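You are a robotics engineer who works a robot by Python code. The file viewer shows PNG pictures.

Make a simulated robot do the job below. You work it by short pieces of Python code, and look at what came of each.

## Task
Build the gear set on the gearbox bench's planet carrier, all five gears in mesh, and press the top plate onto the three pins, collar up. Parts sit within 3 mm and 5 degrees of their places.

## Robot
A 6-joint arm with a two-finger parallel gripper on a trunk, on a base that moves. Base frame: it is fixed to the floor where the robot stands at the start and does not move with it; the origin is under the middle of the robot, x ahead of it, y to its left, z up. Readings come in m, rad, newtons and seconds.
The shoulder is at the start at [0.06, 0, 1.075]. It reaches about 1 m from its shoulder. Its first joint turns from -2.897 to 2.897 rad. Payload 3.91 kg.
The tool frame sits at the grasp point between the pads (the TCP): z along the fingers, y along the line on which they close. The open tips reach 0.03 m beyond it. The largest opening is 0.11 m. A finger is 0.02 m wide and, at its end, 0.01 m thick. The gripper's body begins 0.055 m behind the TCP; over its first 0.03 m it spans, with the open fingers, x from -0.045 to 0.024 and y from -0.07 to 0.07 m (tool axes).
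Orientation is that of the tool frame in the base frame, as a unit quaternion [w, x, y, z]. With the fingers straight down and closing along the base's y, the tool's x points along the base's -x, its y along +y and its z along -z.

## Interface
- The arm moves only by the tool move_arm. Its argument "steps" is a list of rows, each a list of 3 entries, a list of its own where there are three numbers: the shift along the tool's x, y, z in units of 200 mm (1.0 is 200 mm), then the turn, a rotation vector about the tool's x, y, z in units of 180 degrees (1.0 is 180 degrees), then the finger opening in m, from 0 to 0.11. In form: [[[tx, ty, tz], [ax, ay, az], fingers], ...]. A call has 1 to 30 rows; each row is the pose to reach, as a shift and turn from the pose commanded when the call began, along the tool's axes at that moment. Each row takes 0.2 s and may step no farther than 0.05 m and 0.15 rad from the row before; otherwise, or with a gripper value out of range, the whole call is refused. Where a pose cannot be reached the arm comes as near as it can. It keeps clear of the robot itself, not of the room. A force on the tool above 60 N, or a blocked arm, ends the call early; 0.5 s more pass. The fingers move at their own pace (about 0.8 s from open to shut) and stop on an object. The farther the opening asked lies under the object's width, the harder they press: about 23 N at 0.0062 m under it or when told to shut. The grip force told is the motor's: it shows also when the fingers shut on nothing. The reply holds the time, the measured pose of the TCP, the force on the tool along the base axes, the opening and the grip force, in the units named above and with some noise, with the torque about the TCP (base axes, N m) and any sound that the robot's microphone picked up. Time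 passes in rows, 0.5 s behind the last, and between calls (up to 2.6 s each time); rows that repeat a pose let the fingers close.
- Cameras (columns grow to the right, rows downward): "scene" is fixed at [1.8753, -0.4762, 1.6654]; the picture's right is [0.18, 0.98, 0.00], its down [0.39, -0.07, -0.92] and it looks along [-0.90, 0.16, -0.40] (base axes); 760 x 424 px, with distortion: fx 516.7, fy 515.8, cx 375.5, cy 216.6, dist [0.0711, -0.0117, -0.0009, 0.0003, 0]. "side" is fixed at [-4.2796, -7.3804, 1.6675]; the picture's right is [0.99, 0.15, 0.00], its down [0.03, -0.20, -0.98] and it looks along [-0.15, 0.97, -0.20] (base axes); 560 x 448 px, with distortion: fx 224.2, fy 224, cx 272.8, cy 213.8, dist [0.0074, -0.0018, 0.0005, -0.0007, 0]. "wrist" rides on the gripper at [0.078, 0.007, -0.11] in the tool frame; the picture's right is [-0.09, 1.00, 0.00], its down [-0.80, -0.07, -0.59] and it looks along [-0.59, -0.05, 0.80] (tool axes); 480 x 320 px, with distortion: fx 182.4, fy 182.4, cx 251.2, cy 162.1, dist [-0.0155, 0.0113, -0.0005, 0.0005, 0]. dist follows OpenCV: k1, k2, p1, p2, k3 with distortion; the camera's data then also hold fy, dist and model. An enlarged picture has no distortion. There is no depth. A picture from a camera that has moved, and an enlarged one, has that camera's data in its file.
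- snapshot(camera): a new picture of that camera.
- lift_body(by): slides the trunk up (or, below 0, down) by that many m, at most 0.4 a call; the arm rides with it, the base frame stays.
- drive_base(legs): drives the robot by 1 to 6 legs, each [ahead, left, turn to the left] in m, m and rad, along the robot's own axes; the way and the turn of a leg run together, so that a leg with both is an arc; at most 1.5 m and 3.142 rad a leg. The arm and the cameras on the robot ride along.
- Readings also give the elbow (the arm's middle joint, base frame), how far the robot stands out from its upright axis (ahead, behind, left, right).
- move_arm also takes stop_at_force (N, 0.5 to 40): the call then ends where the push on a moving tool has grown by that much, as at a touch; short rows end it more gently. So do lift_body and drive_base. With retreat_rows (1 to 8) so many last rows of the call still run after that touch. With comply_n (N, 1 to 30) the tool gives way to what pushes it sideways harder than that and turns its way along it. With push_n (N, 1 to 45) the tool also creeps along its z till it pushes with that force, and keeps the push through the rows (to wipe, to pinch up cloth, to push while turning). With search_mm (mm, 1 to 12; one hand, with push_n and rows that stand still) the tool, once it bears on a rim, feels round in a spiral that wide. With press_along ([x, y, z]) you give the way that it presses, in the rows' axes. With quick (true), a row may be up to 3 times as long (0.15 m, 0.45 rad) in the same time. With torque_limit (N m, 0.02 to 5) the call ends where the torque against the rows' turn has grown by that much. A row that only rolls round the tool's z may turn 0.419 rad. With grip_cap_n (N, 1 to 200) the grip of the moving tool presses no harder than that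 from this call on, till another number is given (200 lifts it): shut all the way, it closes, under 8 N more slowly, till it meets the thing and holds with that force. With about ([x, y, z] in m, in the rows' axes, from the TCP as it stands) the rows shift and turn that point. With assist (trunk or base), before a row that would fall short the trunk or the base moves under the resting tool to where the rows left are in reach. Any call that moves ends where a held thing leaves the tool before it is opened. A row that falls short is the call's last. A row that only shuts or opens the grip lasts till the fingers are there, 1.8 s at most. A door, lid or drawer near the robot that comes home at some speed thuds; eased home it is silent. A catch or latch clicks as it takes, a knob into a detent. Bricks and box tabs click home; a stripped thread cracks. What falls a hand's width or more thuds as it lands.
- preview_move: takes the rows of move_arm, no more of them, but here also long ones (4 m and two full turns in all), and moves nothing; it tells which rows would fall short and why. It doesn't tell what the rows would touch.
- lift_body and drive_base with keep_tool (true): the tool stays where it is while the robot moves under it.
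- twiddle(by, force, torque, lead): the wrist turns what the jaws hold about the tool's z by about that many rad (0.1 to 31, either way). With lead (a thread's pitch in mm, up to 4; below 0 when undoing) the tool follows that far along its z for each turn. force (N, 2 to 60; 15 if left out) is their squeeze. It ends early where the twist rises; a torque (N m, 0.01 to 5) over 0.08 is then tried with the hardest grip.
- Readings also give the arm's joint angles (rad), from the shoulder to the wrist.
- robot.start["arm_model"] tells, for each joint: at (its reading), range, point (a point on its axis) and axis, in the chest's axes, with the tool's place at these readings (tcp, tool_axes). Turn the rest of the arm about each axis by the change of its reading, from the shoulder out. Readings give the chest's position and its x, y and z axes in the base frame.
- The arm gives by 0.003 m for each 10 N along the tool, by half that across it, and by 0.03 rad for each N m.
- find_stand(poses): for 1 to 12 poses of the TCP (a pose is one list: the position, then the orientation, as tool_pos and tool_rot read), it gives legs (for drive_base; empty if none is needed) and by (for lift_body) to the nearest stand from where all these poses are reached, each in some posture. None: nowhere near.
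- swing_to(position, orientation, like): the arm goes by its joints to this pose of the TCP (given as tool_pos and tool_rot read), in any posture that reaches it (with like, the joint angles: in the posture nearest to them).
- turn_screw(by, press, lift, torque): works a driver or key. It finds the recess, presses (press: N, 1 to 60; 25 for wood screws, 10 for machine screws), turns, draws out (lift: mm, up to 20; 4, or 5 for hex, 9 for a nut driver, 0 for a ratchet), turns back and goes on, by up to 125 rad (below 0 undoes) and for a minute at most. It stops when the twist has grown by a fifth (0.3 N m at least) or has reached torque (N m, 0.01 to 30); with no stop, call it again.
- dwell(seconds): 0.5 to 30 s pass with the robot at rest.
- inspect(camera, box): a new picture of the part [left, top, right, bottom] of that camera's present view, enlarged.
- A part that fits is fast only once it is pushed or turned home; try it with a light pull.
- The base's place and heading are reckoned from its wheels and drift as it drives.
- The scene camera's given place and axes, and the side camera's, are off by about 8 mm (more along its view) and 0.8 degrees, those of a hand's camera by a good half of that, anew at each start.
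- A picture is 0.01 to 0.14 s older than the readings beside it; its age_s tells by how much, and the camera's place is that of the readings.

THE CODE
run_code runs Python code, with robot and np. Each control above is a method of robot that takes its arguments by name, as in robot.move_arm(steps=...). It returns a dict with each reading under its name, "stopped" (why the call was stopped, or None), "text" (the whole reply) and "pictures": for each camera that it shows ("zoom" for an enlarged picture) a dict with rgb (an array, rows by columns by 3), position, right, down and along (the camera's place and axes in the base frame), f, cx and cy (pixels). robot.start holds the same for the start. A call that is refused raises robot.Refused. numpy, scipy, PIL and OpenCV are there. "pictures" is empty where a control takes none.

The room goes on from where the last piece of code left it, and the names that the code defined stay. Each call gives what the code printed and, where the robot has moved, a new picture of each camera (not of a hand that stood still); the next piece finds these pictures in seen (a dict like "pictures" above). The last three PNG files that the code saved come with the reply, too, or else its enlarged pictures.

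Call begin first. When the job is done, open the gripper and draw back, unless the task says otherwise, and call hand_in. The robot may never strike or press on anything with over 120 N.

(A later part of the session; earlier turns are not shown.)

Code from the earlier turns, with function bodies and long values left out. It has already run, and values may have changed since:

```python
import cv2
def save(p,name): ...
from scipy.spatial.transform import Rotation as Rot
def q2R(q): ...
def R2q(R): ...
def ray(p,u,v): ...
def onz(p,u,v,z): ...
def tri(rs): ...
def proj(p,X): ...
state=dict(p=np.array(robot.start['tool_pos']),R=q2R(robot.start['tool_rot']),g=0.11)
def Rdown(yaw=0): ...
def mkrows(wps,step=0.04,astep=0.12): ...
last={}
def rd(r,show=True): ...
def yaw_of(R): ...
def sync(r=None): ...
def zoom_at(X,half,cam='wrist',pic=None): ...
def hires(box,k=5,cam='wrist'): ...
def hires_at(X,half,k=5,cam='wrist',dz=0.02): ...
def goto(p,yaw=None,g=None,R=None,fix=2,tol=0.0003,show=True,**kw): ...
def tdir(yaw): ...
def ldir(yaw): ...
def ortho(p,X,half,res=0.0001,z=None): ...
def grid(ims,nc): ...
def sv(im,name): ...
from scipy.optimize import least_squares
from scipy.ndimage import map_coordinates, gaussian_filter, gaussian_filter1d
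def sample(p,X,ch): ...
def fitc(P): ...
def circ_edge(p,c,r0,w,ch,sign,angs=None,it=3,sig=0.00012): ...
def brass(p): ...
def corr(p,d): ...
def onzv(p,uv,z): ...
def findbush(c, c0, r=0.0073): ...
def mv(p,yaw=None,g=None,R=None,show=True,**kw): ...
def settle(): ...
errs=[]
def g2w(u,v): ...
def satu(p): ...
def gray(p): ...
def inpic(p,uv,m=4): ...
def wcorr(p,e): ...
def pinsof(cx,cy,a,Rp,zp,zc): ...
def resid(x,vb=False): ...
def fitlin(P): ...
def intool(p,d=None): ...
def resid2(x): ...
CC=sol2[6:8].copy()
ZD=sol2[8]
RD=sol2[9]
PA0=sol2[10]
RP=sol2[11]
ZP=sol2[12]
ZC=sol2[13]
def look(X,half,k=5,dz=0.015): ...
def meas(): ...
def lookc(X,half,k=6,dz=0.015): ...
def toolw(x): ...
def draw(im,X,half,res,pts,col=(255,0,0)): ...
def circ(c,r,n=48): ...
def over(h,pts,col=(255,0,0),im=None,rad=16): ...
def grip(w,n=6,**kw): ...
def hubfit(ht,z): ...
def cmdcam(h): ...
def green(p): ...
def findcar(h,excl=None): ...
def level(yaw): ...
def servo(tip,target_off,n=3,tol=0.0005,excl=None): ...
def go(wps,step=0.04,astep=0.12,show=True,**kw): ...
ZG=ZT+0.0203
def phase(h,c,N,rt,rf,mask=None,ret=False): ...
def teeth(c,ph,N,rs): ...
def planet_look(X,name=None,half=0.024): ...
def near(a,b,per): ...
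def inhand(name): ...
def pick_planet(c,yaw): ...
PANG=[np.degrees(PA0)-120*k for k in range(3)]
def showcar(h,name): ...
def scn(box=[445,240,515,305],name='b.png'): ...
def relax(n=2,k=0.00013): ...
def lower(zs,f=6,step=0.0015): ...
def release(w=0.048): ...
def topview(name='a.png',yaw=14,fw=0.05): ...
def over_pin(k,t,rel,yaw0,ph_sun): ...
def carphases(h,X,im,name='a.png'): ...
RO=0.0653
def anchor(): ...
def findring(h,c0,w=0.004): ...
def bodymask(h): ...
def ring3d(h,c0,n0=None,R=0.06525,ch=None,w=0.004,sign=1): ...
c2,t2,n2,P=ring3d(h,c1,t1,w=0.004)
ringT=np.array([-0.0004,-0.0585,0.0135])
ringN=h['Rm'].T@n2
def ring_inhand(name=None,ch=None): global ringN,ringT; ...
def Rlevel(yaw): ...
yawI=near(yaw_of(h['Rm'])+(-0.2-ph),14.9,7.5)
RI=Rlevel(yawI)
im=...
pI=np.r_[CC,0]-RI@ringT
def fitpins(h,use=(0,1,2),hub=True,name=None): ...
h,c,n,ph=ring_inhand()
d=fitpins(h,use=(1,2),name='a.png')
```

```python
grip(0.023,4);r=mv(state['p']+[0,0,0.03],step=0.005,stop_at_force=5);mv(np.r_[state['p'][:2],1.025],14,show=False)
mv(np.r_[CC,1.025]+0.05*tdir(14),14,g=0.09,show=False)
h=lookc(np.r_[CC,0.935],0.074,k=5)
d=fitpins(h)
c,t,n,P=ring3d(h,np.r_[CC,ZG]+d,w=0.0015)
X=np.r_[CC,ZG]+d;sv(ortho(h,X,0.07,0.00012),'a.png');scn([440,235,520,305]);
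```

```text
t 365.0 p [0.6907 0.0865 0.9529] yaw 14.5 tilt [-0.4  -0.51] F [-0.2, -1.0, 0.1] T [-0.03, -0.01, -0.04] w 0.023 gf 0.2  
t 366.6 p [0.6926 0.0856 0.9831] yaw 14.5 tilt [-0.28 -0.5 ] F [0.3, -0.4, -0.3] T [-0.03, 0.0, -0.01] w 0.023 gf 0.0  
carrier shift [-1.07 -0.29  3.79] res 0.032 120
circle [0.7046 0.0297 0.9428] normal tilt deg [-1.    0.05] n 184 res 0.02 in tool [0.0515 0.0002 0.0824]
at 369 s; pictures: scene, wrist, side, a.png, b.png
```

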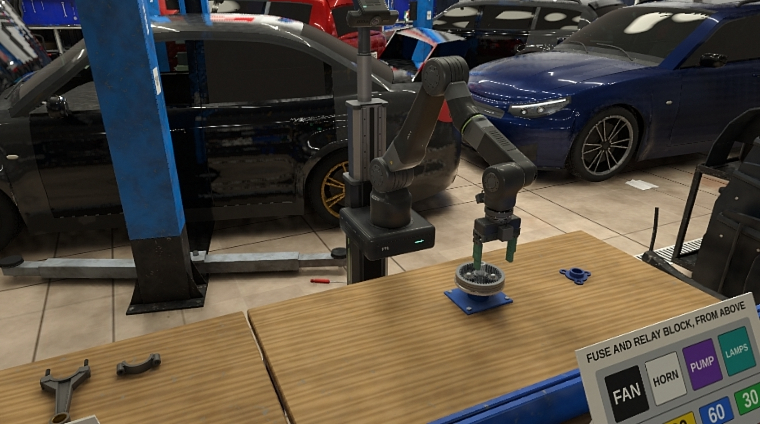

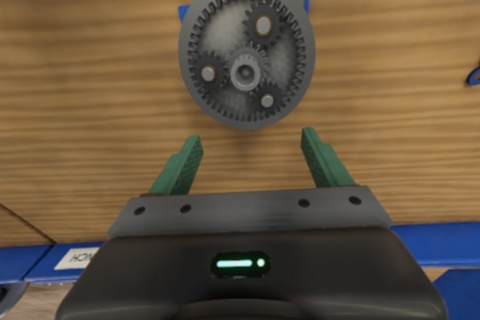

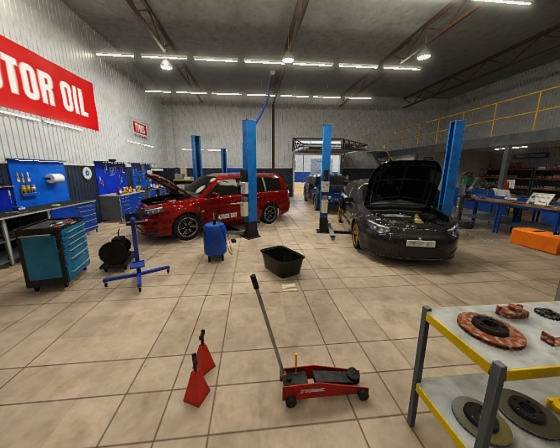

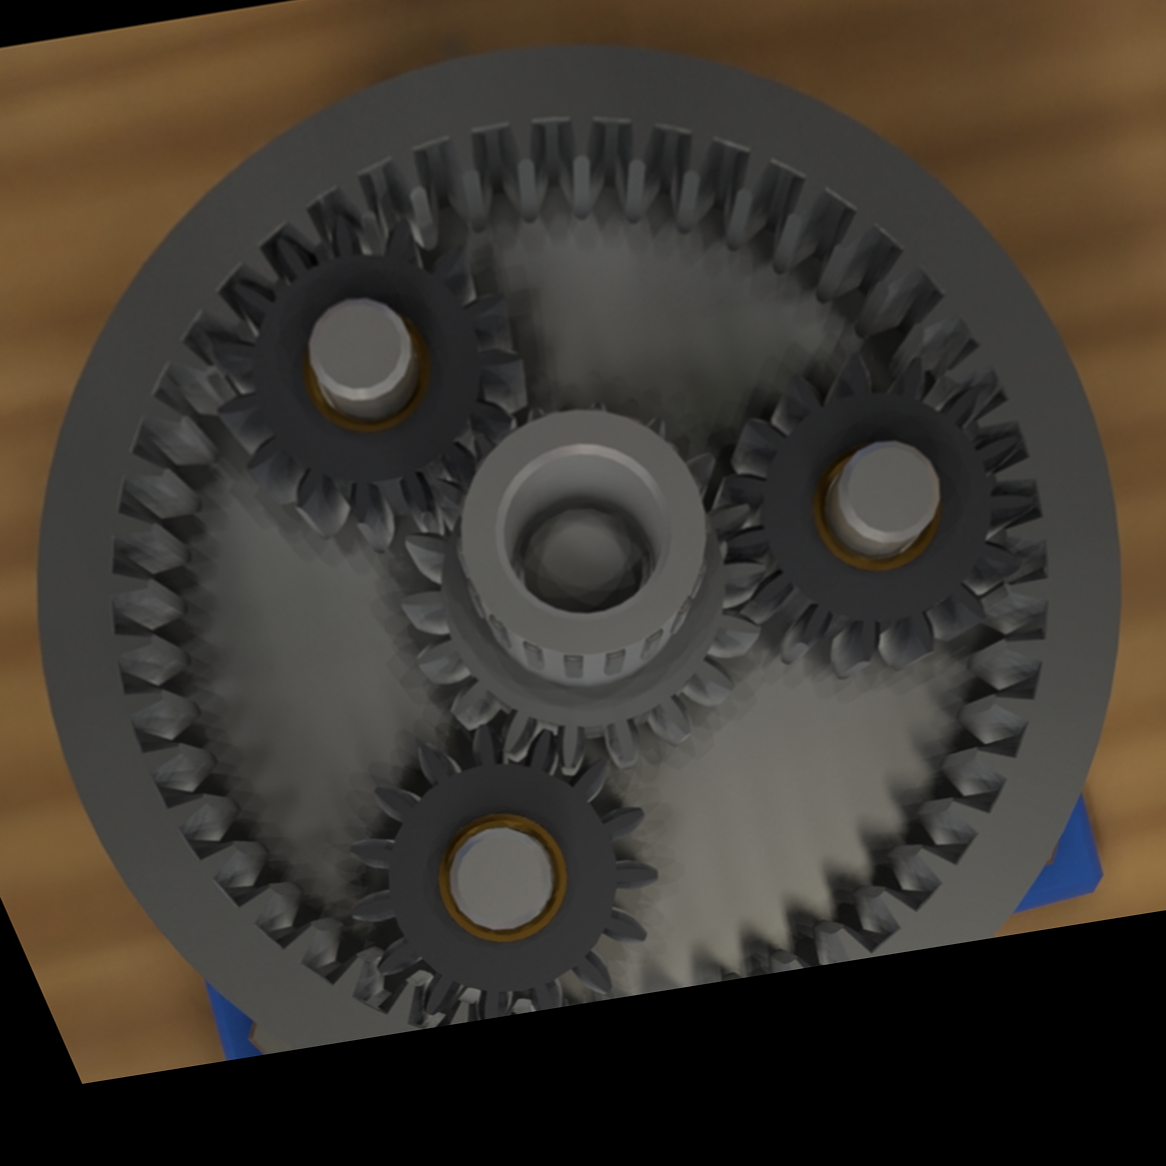

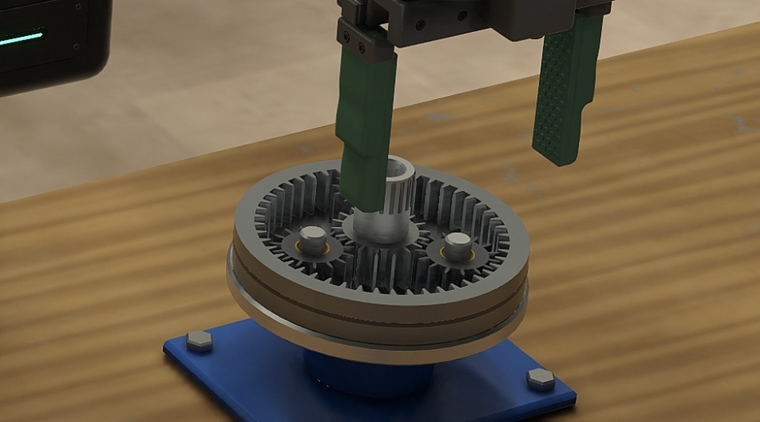

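```python
def blue(p):
    a=gaussian_filter(p['rgb'].astype(float),(0.8,0.8,0));return (a[...,2]-a[...,0])/(a[...,2]+a[...,0]+10)
PL=np.array([0.6428,0.3587,0.8655]);PLA=-19.2;RE=0.0122
def fitplate(h,c0,a0,w=0.003,fitz=True,name=None,RH=RP,RE_=None,tilt=False):
    """outer edges of the ears (top face), on the side away from the camera"""
    ch=blue(h);bm=bodymask(h);x=np.r_[c0,np.radians(a0),0,0];re=RE if RE_ is None else RE_
    def frame(x): return Rot.from_rotvec([x[4],x[5],0]).as_matrix()@Rot.from_euler('z',x[3]).as_matrix()
    for it in range(4):
        F=frame(x);obs_=[]
        for k in range(3):
            e=RH*tdir(120*k);an=np.radians(120*k+np.linspace(-105,105,50));U=np.c_[np.cos(an),np.sin(an),0*an]
            rs=np.arange(re-w,re+w,0.00003);X=x[:3]+(e+U[:,None,:]*rs[None,:,None])@F.T
            ok=(sample(h,X,bm).max(1)<0.1)&(((h['position']-X[:,len(rs)//2])*(U@F.T)).sum(1)<0.002)&inpic(h,proj(h,X[:,-1]))
            v=-gaussian_filter1d(sample(h,X,ch),4,axis=1,order=1,mode='nearest');P=X[np.arange(len(an)),v.argmax(1)]
            ok&=v.max(1)>0.0015
            obs_.append((e,P[ok]))
        an=np.radians(np.concatenate([120*k+60+np.linspace(-35,35,25) for k in range(3)]));U=np.c_[np.cos(an),np.sin(an),0*an]
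        def f(y):
            F=frame(y);n=F[:,2];out=[]
            for e,P in obs_:
                D=P-h['position'];Q=h['position']+D*(((y[:3]-h['position'])@n)/(D@n))[:,None]
                out.append(np.linalg.norm(Q-y[:3]-F@e,axis=1)-re)
            out.append([(y[2]-c0[2])*(0.02 if fitz else 10)]);out.append(y[4:]*(0.002 if tilt else 10))
            return np.concatenate(out)
        s=least_squares(f,x,loss='cauchy',f_scale=0.0001,x_scale=[.001]*3+[.02]*3);x=s.x;w=max(0.0006,w/2)
    print('plate',x[:3],'angle',round(np.degrees(x[3]),2),'tilt',np.degrees(frame(x)[:2,2]).round(2),'res',round(np.median(np.abs(s.fun))*1000,3),[len(P) for e,P in obs_],'in tool',h['Rm'].T@(x[:3]-h['pc']))
    if name:
        F=frame(x);M=np.vstack([circ(RH*tdir(120*k),r,24) for k in range(3) for r in (re,0.0068)])@F.T+x[:3]
        sv(over(h,np.vstack([P for e,P in obs_]),im=over(h,M,(0,255,0)),rad=10),name)
    return x[:3],np.degrees(x[3]),frame(x)
mv([0.68,0.25,1.025],-19.2,0.11,show=False);mv(np.r_[PL[:2],0.97]+0.035*tdir(-19.2),show=False);anchor()
h=lookc(PL,0.055,k=6,dz=0.01);c,a,F=fitplate(h,PL,PLA,fitz=False,name='a.png')
for k in range(3):
    e=c+RP*tdir(a+120*k);an=np.radians(a+120*k+np.linspace(-100,100,50))
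    cc,r0,P,res=circ_edge(h,e,RE,0.001,blue(h),-1,angs=an);print(cc,r0,np.linalg.norm(cc-c))
mv(np.r_[c[:2],0.93],g=0.075,show=False)
h=lookc(PL,0.055,k=6,dz=0.01);c,a,F=fitplate(h,c,a,name='b.png')
```

```text
anchor [-1.4 -1.2  0.4]
plate [0.6429 0.3587 0.8655] angle -19.05 tilt [0. 0.] res 0.033 [46, 32, 34] in tool [0.0334 0.0018 0.1051]
[0.6776 0.3467 0.8655] 0.012247030013342323 0.03665007907749911
[0.6357 0.3944 0.8655] 0.012608579825786111 0.03641877946348206
[0.6151 0.335  0.8655] 0.012619603706119621 0.03652826692872223
plate [0.6392 0.3587 0.8684] angle -19.22 tilt [ 0. -0.] res 0.03 [46, 26, 29] in tool [ 0.0035 -0.0015  0.0616]
at 374 s; pictures: scene, wrist, side, a.png, b.png
```

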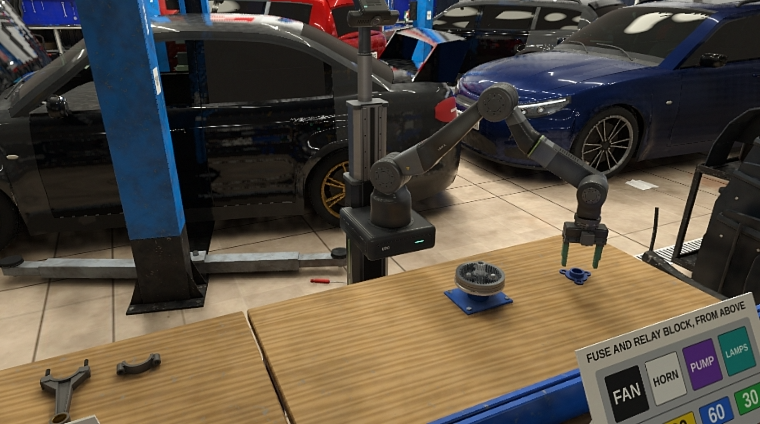

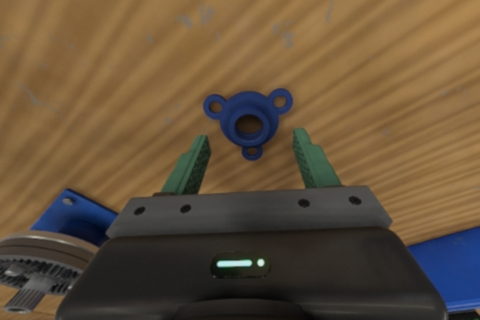

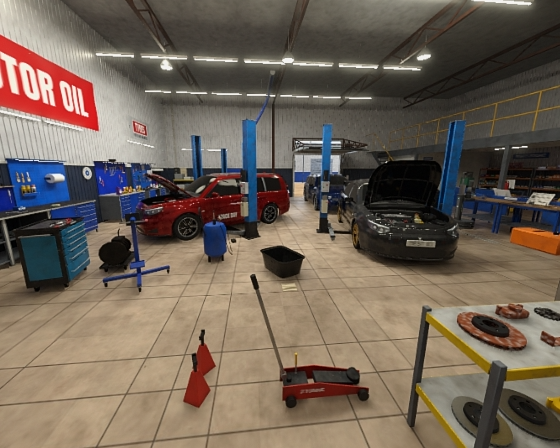

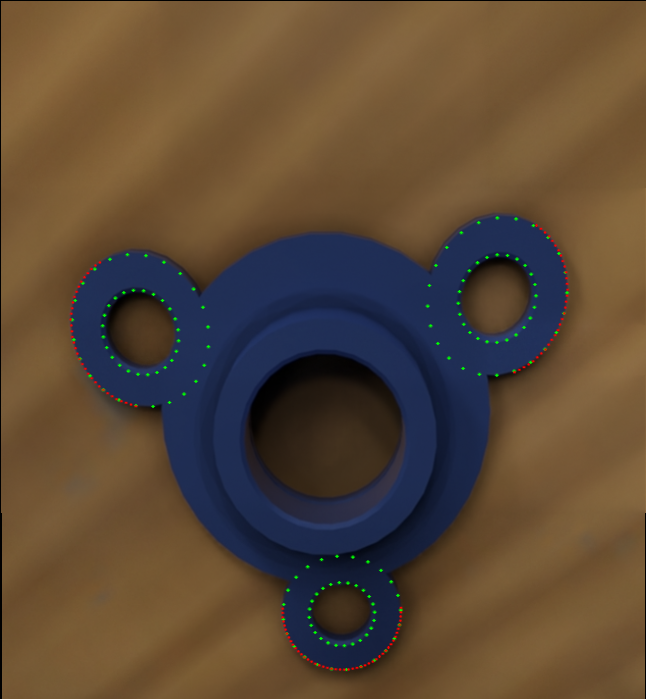

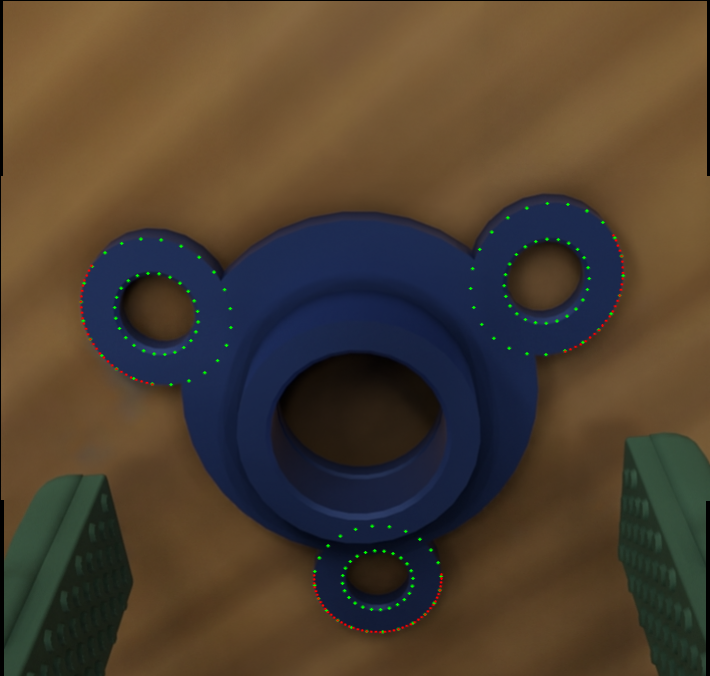

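```python
print((errs[-1]*1000).round(1))
mv(np.r_[c[:2]+0.001*tdir(a)[:2],0.92],a,g=0.052,show=False)
mv(np.r_[state['p'][:2],0.904],step=0.004,stop_at_force=4)
h=lookc(PL,0.055,k=6,dz=0.01);c,a,F=fitplate(h,c,a,name='a.png');print((errs[-1]*1000).round(1))
scn([545,240,605,290]);
```

```text
[ 4.8  0.8 -2.7  6.2  1.  -0.5]
t 376.5 p [0.6422 0.3605 0.9029] yaw -19.2 tilt [-0.07  0.25] F [-0.2, 0.1, -0.3] T [0.01, 0.0, 0.01] w 0.0519 gf 0.0  
plate [0.6401 0.3572 0.8677] angle -19.09 tilt [ 0. -0.] res 0.03 [46, 20, 23] in tool [-0.0004 -0.0012  0.0363]
[ 1.3  2.9 -1.   4.3  1.3 -0.2]
at 377 s; pictures: scene, wrist, side, a.png, b.png
```

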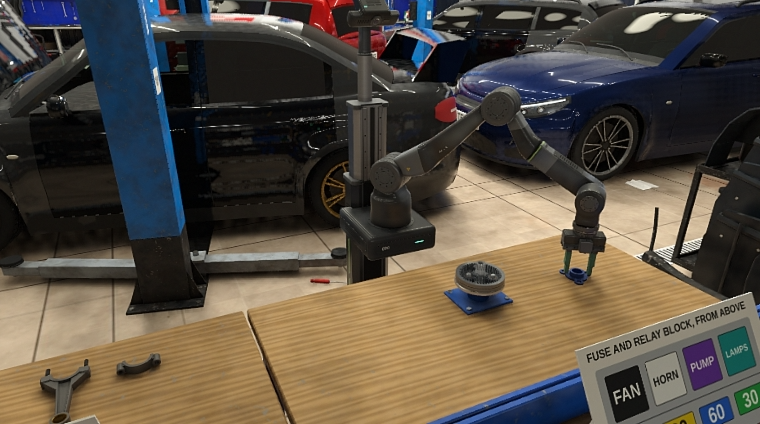

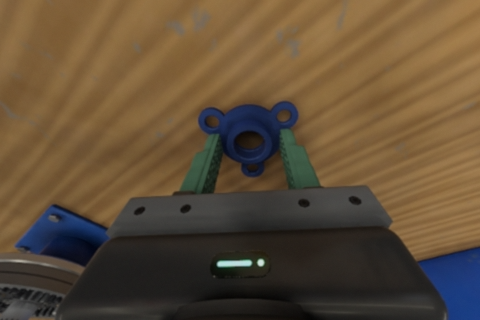

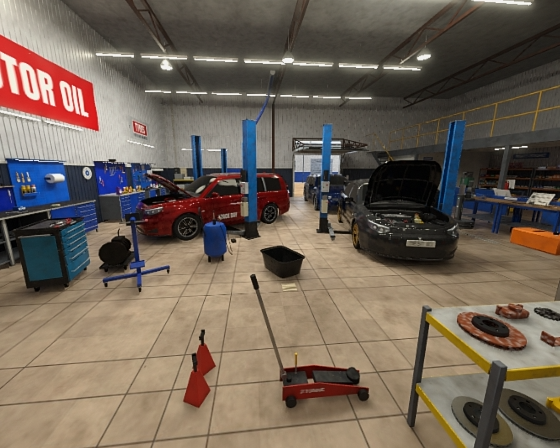

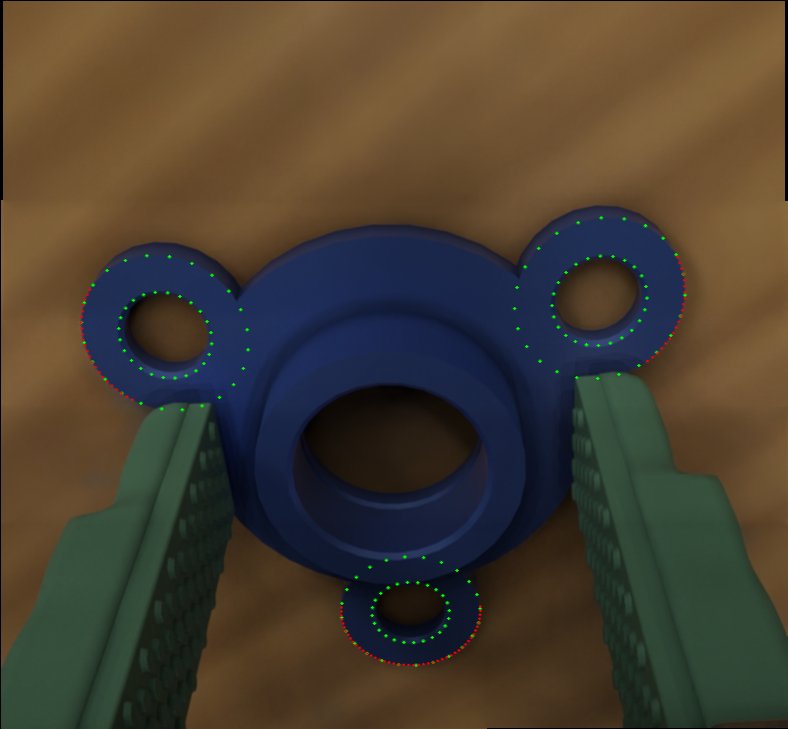

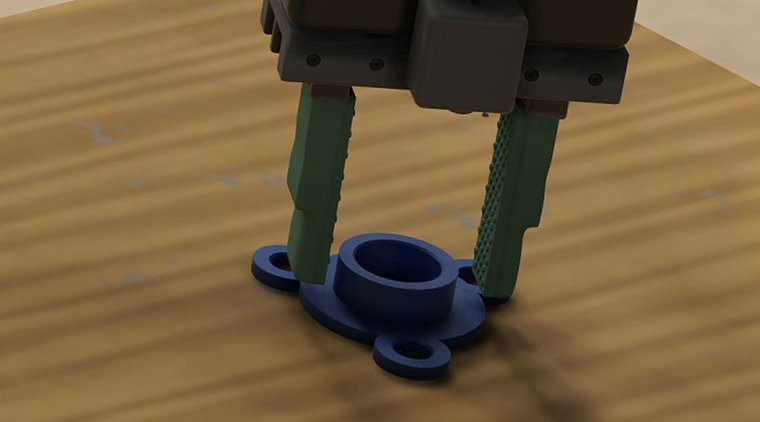

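```python
mv(np.r_[c[:2],state['p'][2]-0.002],g=0.047,show=False)
r=mv(state['p']+[0,0,-0.008],step=0.001,stop_at_force=2.5)
h=lookc(PL,0.055,k=6,dz=0.01);c,a,F=fitplate(h,c,a,name='b.png')
mv(state['p']+[0,0,0.0003],show=False)
grip(0.0,6)
h=lookc(PL,0.055,k=6,dz=0.01);c,a,F=fitplate(h,c,a)
plT=h['Rm'].T@(c-h['pc'])
mv(state['p']+[0,0,0.015],step=0.005,show=False);mv(state['p']+[0,0,0.05],step=0.015)
X=toolw(plT);h=lookc(X,0.055,k=6,dz=0.01);c,a,F=fitplate(h,X,a,name='a.png');c,a,F=fitplate(h,X,a,tilt=True)
```

```text
t 380.3 p [0.6428 0.3581 0.8955] yaw -19.2 tilt [-0.23  0.04] F [-0.1, 0.2, 0.7] T [0.0, -0.01, 0.04] w 0.0469 gf 0.0 STOP stopped in row 8: the force on the tool changed by as much as was asked; the commanded pose now lies on the row's line, as far along as the tool got
plate [0.6406 0.3577 0.8658] angle -19.1 tilt [ 0. -0.] res 0.034 [45, 23, 23] in tool [-0.0003  0.0006  0.0297]
t 382.7 p [0.6423 0.3577 0.8959] yaw -19.2 tilt [-0.19  0.26] F [-0.8, 1.2, -0.2] T [-0.05, 0.04, -0.01] w 0.0392 gf 22.5  
plate [0.6408 0.357  0.8658] angle -18.9 tilt [ 0. -0.] res 0.032 [46, 25, 28] in tool [-0.0008 -0.      0.03  ]
t 385.5 p [0.6414 0.3571 0.9608] yaw -19.3 tilt [-0.3   0.28] F [0.6, 0.0, -0.4] T [0.01, -0.03, -0.02] w 0.0392 gf 22.6  
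plate [0.6408 0.357  0.9307] angle -18.94 tilt [ 0. -0.] res 0.031 [46, 25, 28] in tool [-0.0009 -0.      0.0301]
plate [0.6408 0.357  0.9307] angle -18.89 tilt [ 0.07 -0.22] res 0.03 [46, 25, 28] in tool [-0.0009 -0.0001  0.0301]
at 386 s; pictures: scene, wrist, side, b.png, a.png
```

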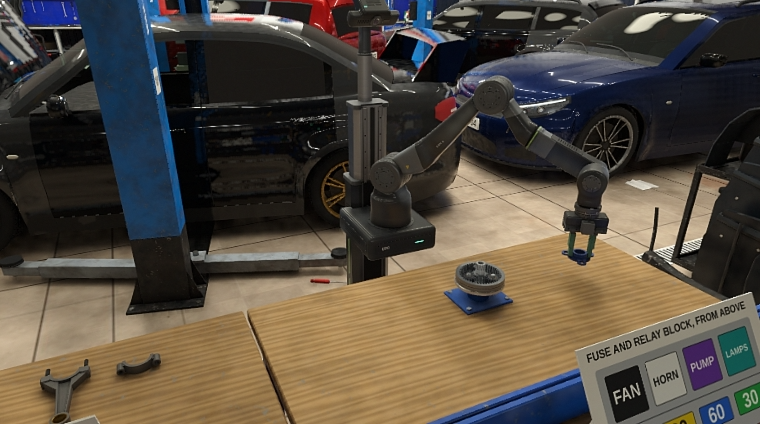

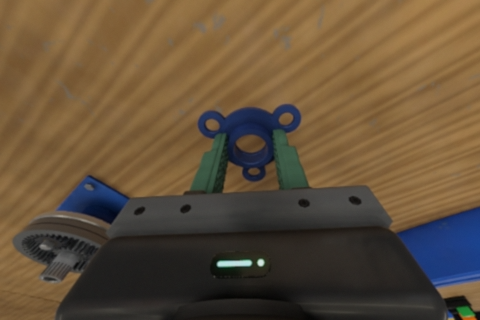

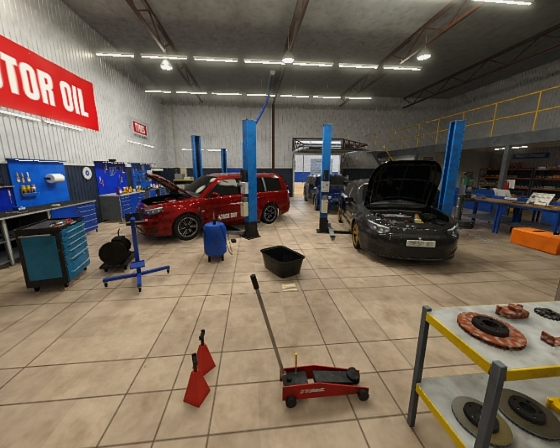

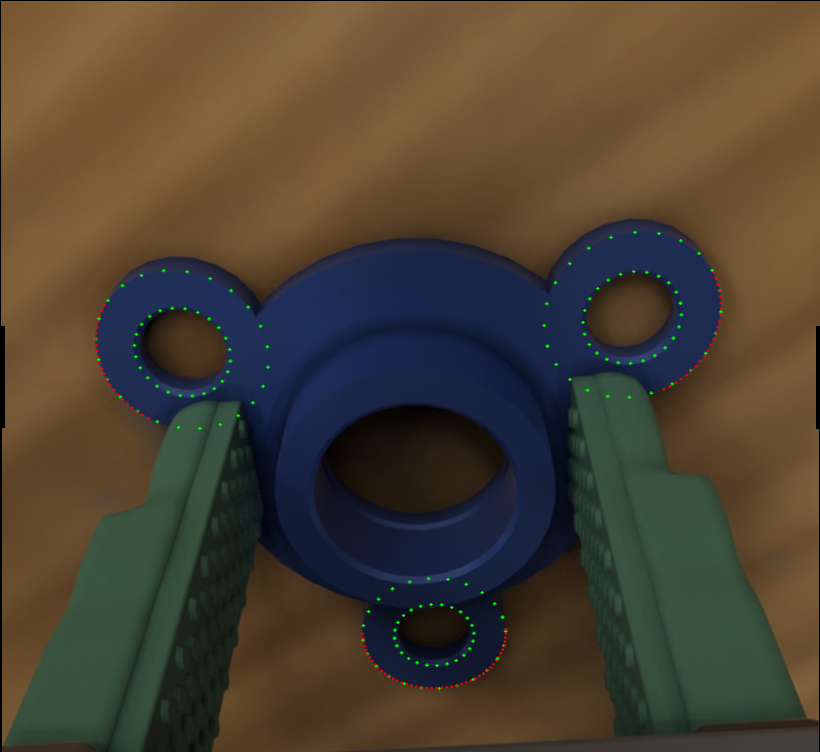

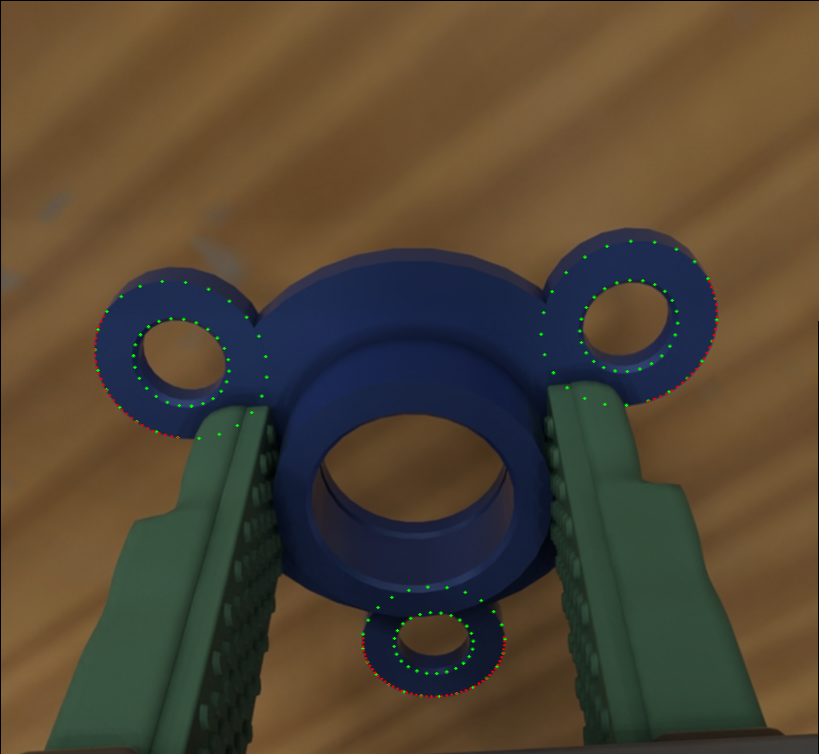

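```python
plT=h['Rm'].T@(c-h['pc']);plRel=a-yaw_of(h['Rm']);plN=h['Rm'].T@F[:,2];print(plT,plRel,np.degrees(plN))
yawP=PANG[0]-plRel
mv(np.r_[state['p'][:2],1.035],show=False)
pP=np.r_[CC,0]-Rdown(yawP)@plT
mv(np.r_[pP[:2],1.035],yawP,step=0.025,astep=0.08)
mv(np.r_[pP[:2],1.018],step=0.005)
def ringflat(h,c0,w=0.003):
    c0=np.array(c0);an=np.linspace(0,2*np.pi,240,endpoint=False);U=np.c_[np.cos(an),np.sin(an),0*an]
    bm=np.maximum(bodymask(h),cv2.dilate((blue(h)>0.2).astype(np.uint8),np.ones((15,15),np.uint8))*(sample_mask(h)))
    ok=inpic(h,proj(h,c0+U*(RO+w)))&(sample(h,c0+U*RO,bm)<0.1)&(U@(h['position']-c0)<RO-0.003)
    cc,r0,P,res=circ_edge(h,c0,RO,w,satu(h),1,angs=an[ok],sig=0.0002)
    c3=h['position']+(cc-h['position'])*0.06525/r0
    print('ring shift',((c3-np.r_[CC,ZG])*1000).round(2),'n',len(P),'res',round(np.median(np.abs(res))*1000,3))
    return c3,P
def sample_mask(h):
    m=np.zeros(h['rgb'].shape[:2],np.uint8)
    cv2.fillPoly(m,[proj(h,circ(h['pc']+h['Rm']@plT,0.051)).astype(np.int32)],1);return m
h=lookc(np.r_[CC,0.955],0.072,k=5,dz=0.025)
c3,P=ringflat(h,np.r_[CC,ZG]);d=c3-np.r_[CC,ZG]
X=h['pc']+h['Rm']@plT;c,a,F=fitplate(h,X,yaw_of(h['Rm'])+plRel,w=0.0012)
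im=over(h,np.vstack([circ(q+d,0.0058,16) for q in pinsof(*CC,PA0,RP,ZP-0.0008,ZC)[1:]]+[circ(np.r_[CC,0.9708]+d,0.0124,24)]),(0,255,0),over(h,P));sv(im,'a.png')
print('plate minus ring',((c-c3)*1000).round(2),(errs[-1]*1000).round(1))
scn([440,235,520,305]);
```

```text
[-0.0009 -0.0001  0.0301] 0.37730753970486575 [  0.1501   0.0351 -57.2956]
t 390.6 p [0.7084 0.0292 1.0302] yaw 44.3 tilt [-0.13  0.32] F [0.0, -0.3, -2.2] T [0.01, 0.03, -0.01] w 0.0392 gf 23.2  
t 391.8 p [0.7068 0.029  1.0159] yaw 44.3 tilt [-0.13  0.32] F [-0.5, 0.1, -2.3] T [-0.02, 0.04, 0.03] w 0.0392 gf 23.5  
ring shift [-2.08 -0.15  2.14] n 90 res 0.043
plate [0.7062 0.0297 0.9881] angle 44.52 tilt [0. 0.] res 0.059 [45, 25, 27] in tool [-0.0008  0.      0.0299]
plate minus ring [ 1.85  0.33 45.98] [ 1.1  0.1 -2.   5.6  2.3 -3.4]
at 392 s; pictures: scene, wrist, side, a.png, b.png
```

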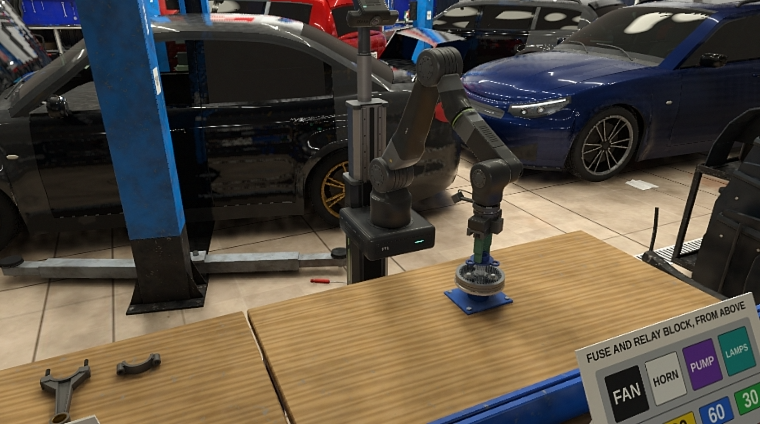

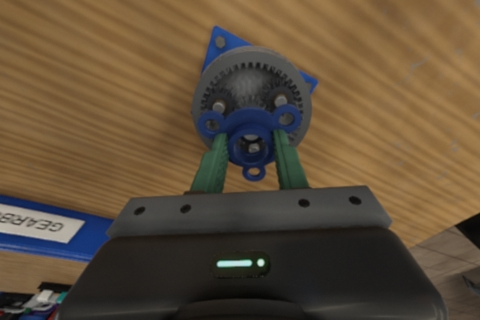

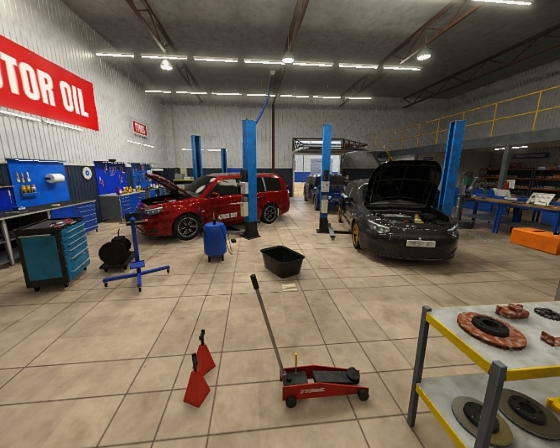

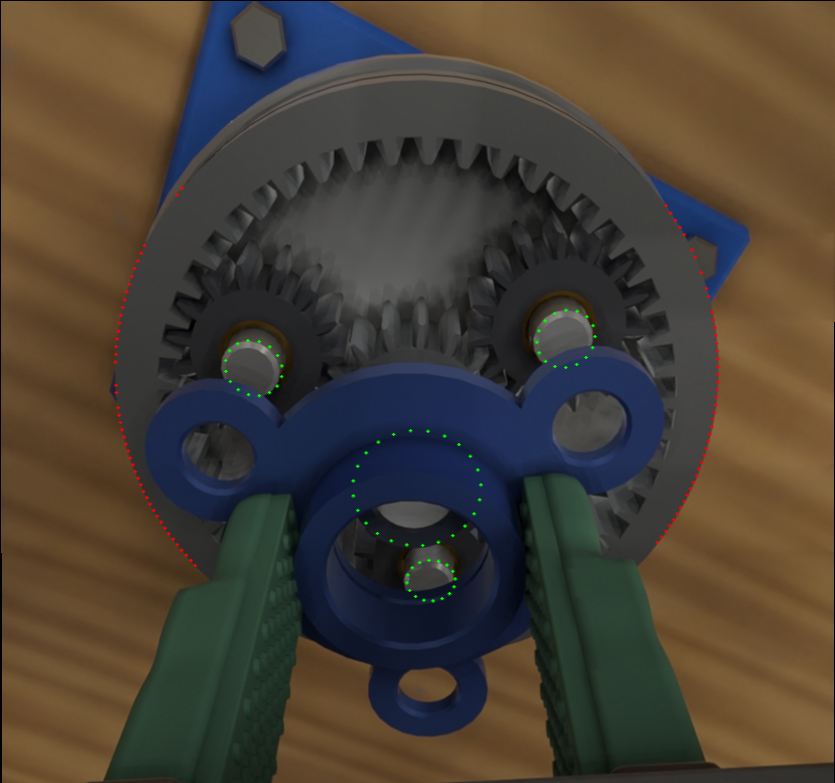

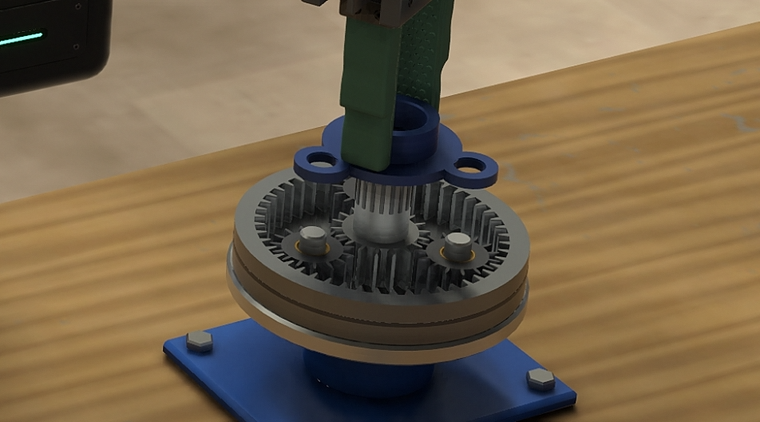

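```python
POFF=np.array([0.0003,-0.0003,0])
def platecheck(name=None):
    h=lookc(np.r_[CC,0.95],0.072,k=5,dz=0.02)
    c3,P=ringflat(h,np.r_[CC,ZG]+[-0.0015,0,0.002]);d=c3-np.r_[CC,ZG]+POFF
    X=h['pc']+h['Rm']@plT;c,a,F=fitplate(h,X,yaw_of(h['Rm'])+plRel,w=0.0015)
    e=c-c3-POFF
    print('plate top minus pins centre / gear tops',(e*1000).round(2),'angle err',round(a-PANG[0],2))
    if name:
        im=over(h,np.vstack([circ(q+d,0.0058,16) for q in pinsof(*CC,PA0,RP,ZP-0.0008,ZC)[1:]]+[circ(np.r_[CC,0.9708]+d,0.0124,24)]),(0,255,0),over(h,P));sv(im,name)
    return e,a-PANG[0],h
yawP+=0.3
mv(state['p']+[-0.0014,-0.0005,-0.004],yawP,show=False)
e,ea,h=platecheck()
if np.hypot(*e[:2])>0.0007: mv(state['p']-np.r_[e[:2]*0.7,0],show=False)
r=mv(np.r_[state['p'][:2],0.9885],step=0.002,stop_at_force=4)
e,ea,h=platecheck('a.png');scn([440,235,520,305]);
```

```text
ring shift [-2.17 -1.22  1.46] n 99 res 0.043
plate [0.7047 0.0291 0.9841] angle 44.99 tilt [0. 0.] res 0.057 [45, 25, 27] in tool [-0.0008  0.      0.0299]
plate top minus pins centre / gear tops [ 0.21  1.15 42.66] angle err 0.11
t 396.7 p [0.7048 0.0295 0.9859] yaw 44.8 tilt [-0.24  0.27] F [0.1, -0.2, -1.8] T [0.02, 0.02, 0.01] w 0.0392 gf 23.0  
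ring shift [-1.98  0.21  2.21] n 124 res 0.027
plate [0.7044 0.0282 0.9591] angle 44.97 tilt [0. 0.] res 0.06 [45, 25, 27] in tool [-0.0006  0.0001  0.0294]
plate top minus pins centre / gear tops [-0.38 -1.19 16.88] angle err 0.09
at 397 s; pictures: scene, wrist, side, a.png, b.png
```

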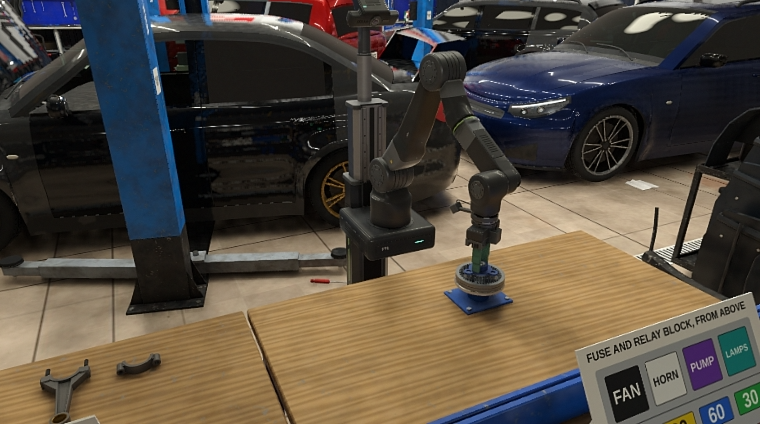

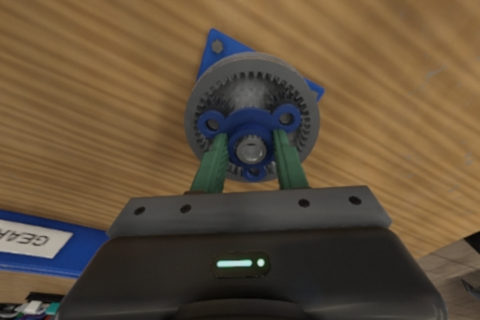

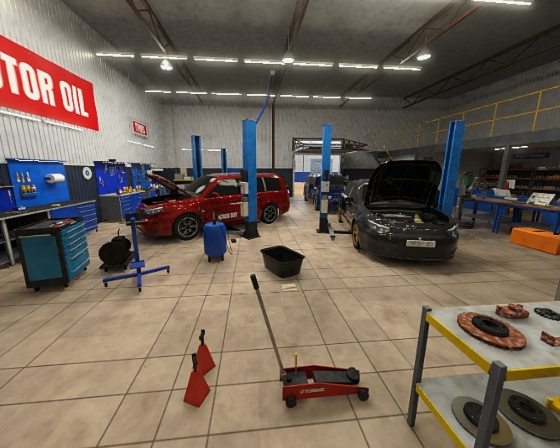

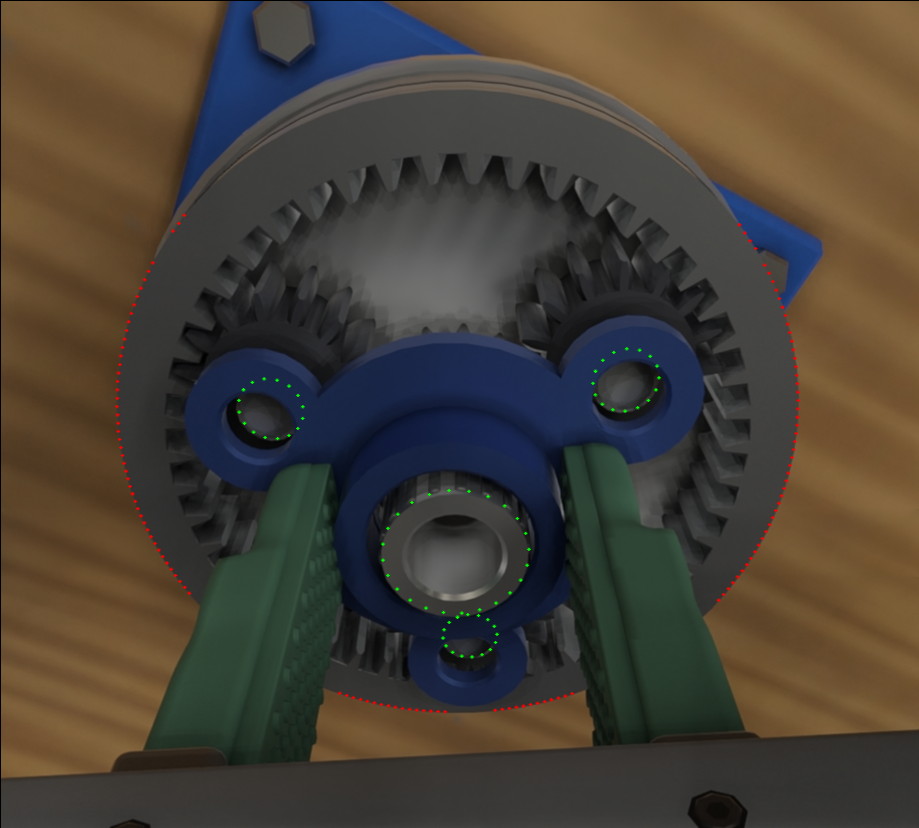

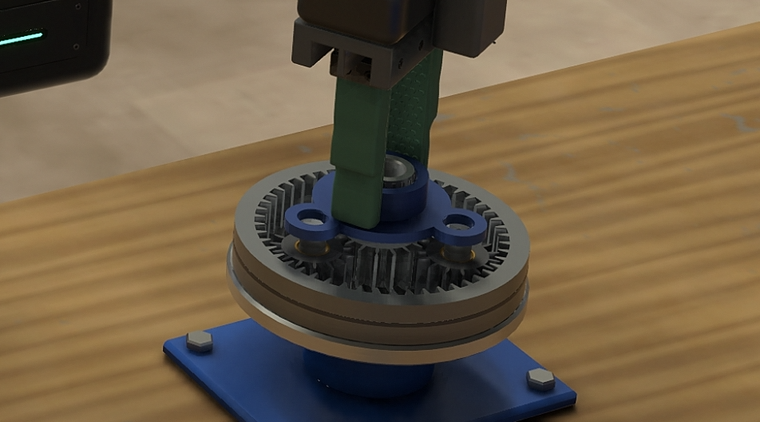

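```python
mv(state['p']+[0.0003,0.0009,-0.0015],show=False)
for i in range(3):
    e,ea,h=platecheck()
    if np.hypot(*e[:2])<0.0005: break
    mv(state['p']-np.r_[e[:2]*0.7,0],show=False)
r=mv(state['p']+[0,0,-0.012],step=0.0007,stop_at_force=8)
print(r['text'])
e,ea,h=platecheck('a.png');print(last['r']['ft_force'],last['r']['torque']);scn([450,250,510,300]);
```

```text
ring shift [-2.68 -0.33  1.94] n 128 res 0.029
plate [0.7047 0.0292 0.9576] angle 44.95 tilt [ 0. -0.] res 0.058 [45, 25, 27] in tool [-0.0006  0.      0.0294]
plate top minus pins centre / gear tops [ 0.7   0.26 15.65] angle err 0.07
ring shift [-2.9  -0.13  2.21] n 128 res 0.029
plate [0.7042 0.029  0.9576] angle 44.94 tilt [0. 0.] res 0.061 [45, 25, 27] in tool [-0.0006  0.      0.0294]
plate top minus pins centre / gear tops [ 0.44 -0.11 15.37] angle err 0.07
t 403.5 p [0.7053 0.0282 0.9775] yaw 44.6 tilt [-0.11 -0.04] F [-0.4, -2.6, -0.7] T [-0.19, -0.13, -0.09] w 0.0392 gf 23.2 STOP stopped in row 18: the force on the tool changed by as much as was asked; the commanded pose now lies on the row's line, as far along as the tool got
time: 403.5
tool_pos: [0.7053, 0.0282, 0.9775]
tool_rot: [-0.001, -0.379, 0.925, 0.0]
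ft_force: [-0.4, -2.6, -0.7]
torque: [-0.19, -0.13, -0.09]
gripper_width: 0.0392
gripper_force: 23.2
joint angles: [-0.187, 0.705, 0.0, 1.497, 0.0, 0.939, -0.349]
elbow: [0.4389, -0.02, 1.4366]
joints allow a turn about the tool's z of: [3.316, -2.618]
trunk travel left (down, up): [-0.491, 0.049]
robot x, y, heading: [0.1606, -0.138, 0.243]
stands out: [0.615, 0.28, 0.28, 0.28]
chest position: [0.1644, -0.1351, 1.0759]
chest axes: [[0.971, 0.2389, -0.0012], [-0.2389, 0.971, 0.0], [0.0011, 0.0003, 1.0]]
heard: snap
stopped in row 18: the force on the tool changed by as much as was asked; the commanded pose now lies on the row's line, as far along as the tool got
ring shift [-2.16 -0.2   1.08] n 101 res 0.028
plate [0.7043 0.0285 0.9484] angle 44.97 tilt [0. 0.] res 0.065 [46, 25, 27] in tool [-0.0004 -0.0001  0.0291]
plate top minus pins centre / gear tops [-0.22 -0.48  7.29] angle err 0.09
[2.0, -5.2, -0.8] [-0.18, -0.1, -0.13]
at 404 s; pictures: scene, wrist, side, a.png, b.png
```

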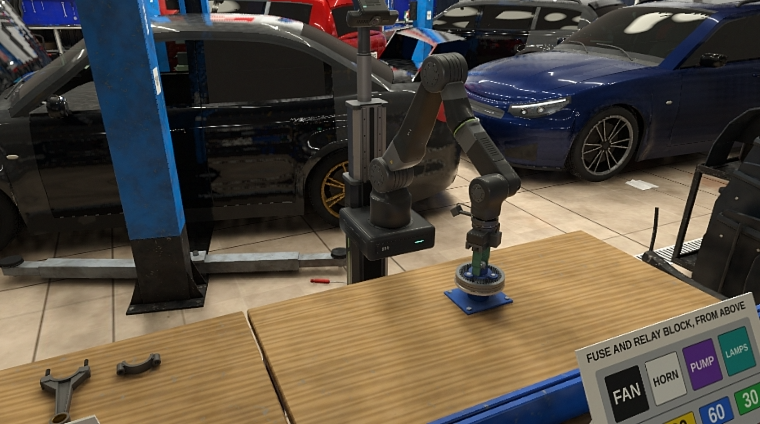

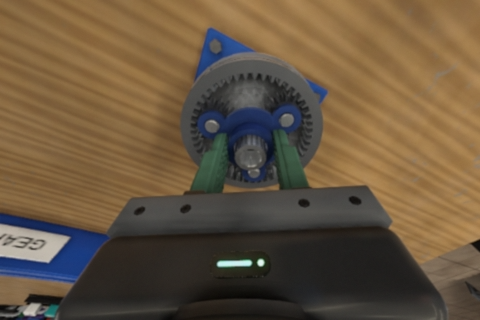

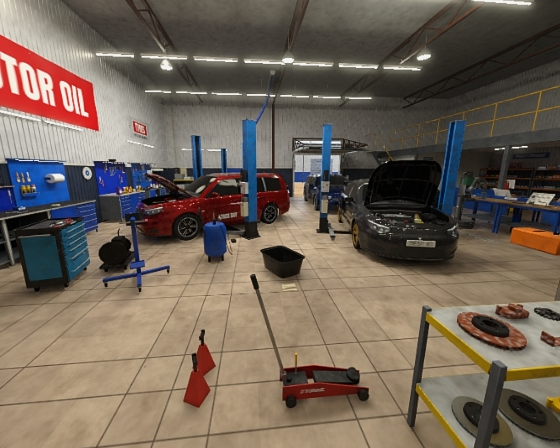

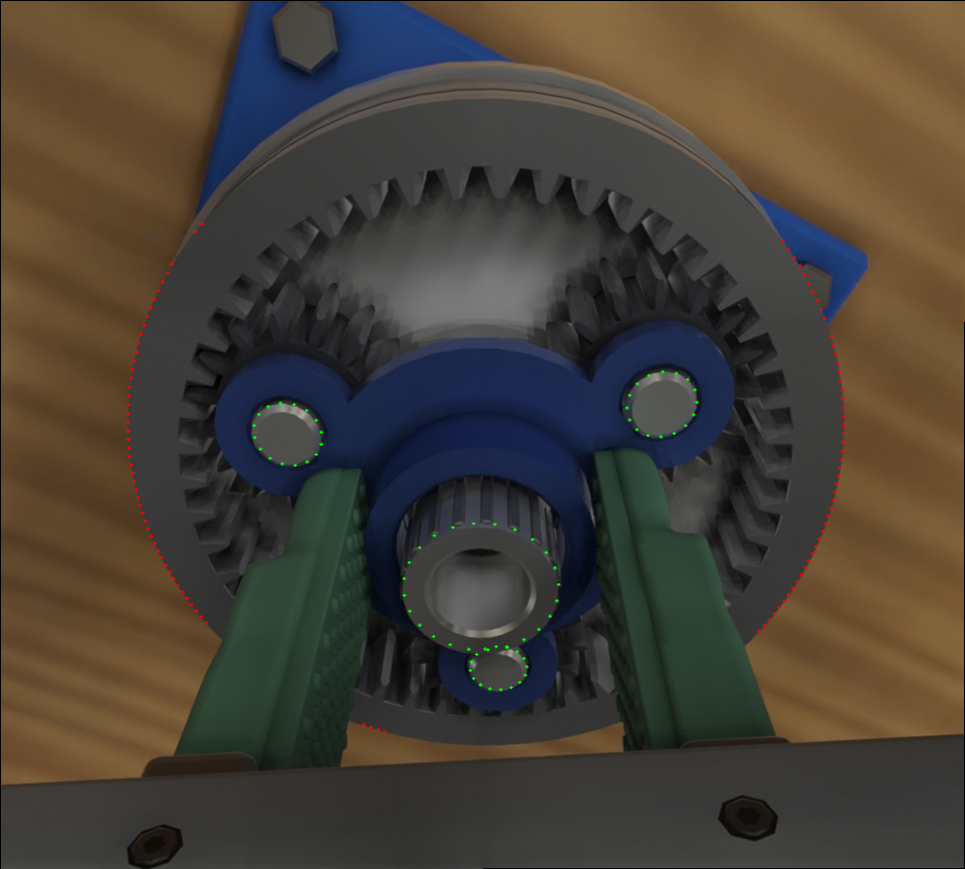

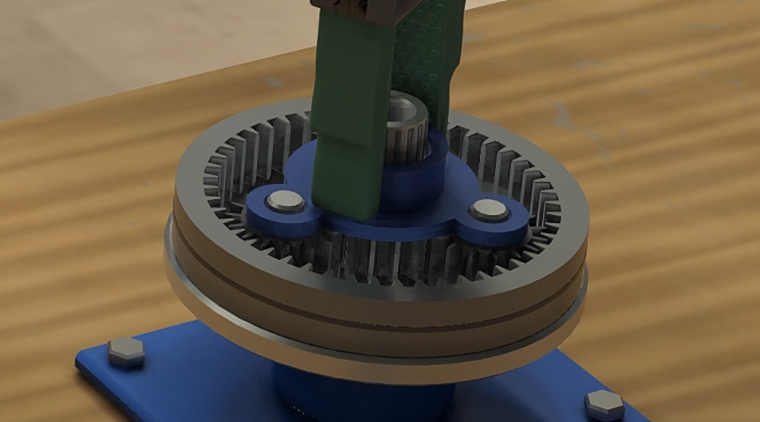

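```python
relax(3)
def heard(r): print([l for l in r['text'].split('\n') if 'heard' in l])
r=mv(state['p']+[0,0,-0.009],step=0.0006,stop_at_force=25);heard(r)
rd(robot.dwell(seconds=0.6))
e,ea,h=platecheck('a.png');scn([450,250,510,300]);
```

```text
F [ 2.1 -2.  -0.8]
t 410.2 p [0.7052 0.028  0.9775] yaw 44.4 tilt [0.06 0.15] F [-0.2, 1.5, 18.1] T [-0.09, 0.01, -0.13] w 0.0392 gf 22.8  
[]
t 410.8 p [0.7052 0.028  0.9775] yaw 44.4 tilt [0.06 0.15] F [0.0, 0.9, 17.6] T [-0.07, 0.0, -0.15] w 0.0392 gf 23.1  
ring shift [0.02 0.2  0.63] n 100 res 0.394
plate [0.7049 0.0274 0.9395] angle 44.88 tilt [0. 0.] res 0.064 [46, 25, 27] in tool [-0.0004 -0.0001  0.029 ]
plate top minus pins centre / gear tops [-1.85 -1.98 -1.14] angle err 0.01
at 411 s; pictures: scene, wrist, side, a.png, b.png
```

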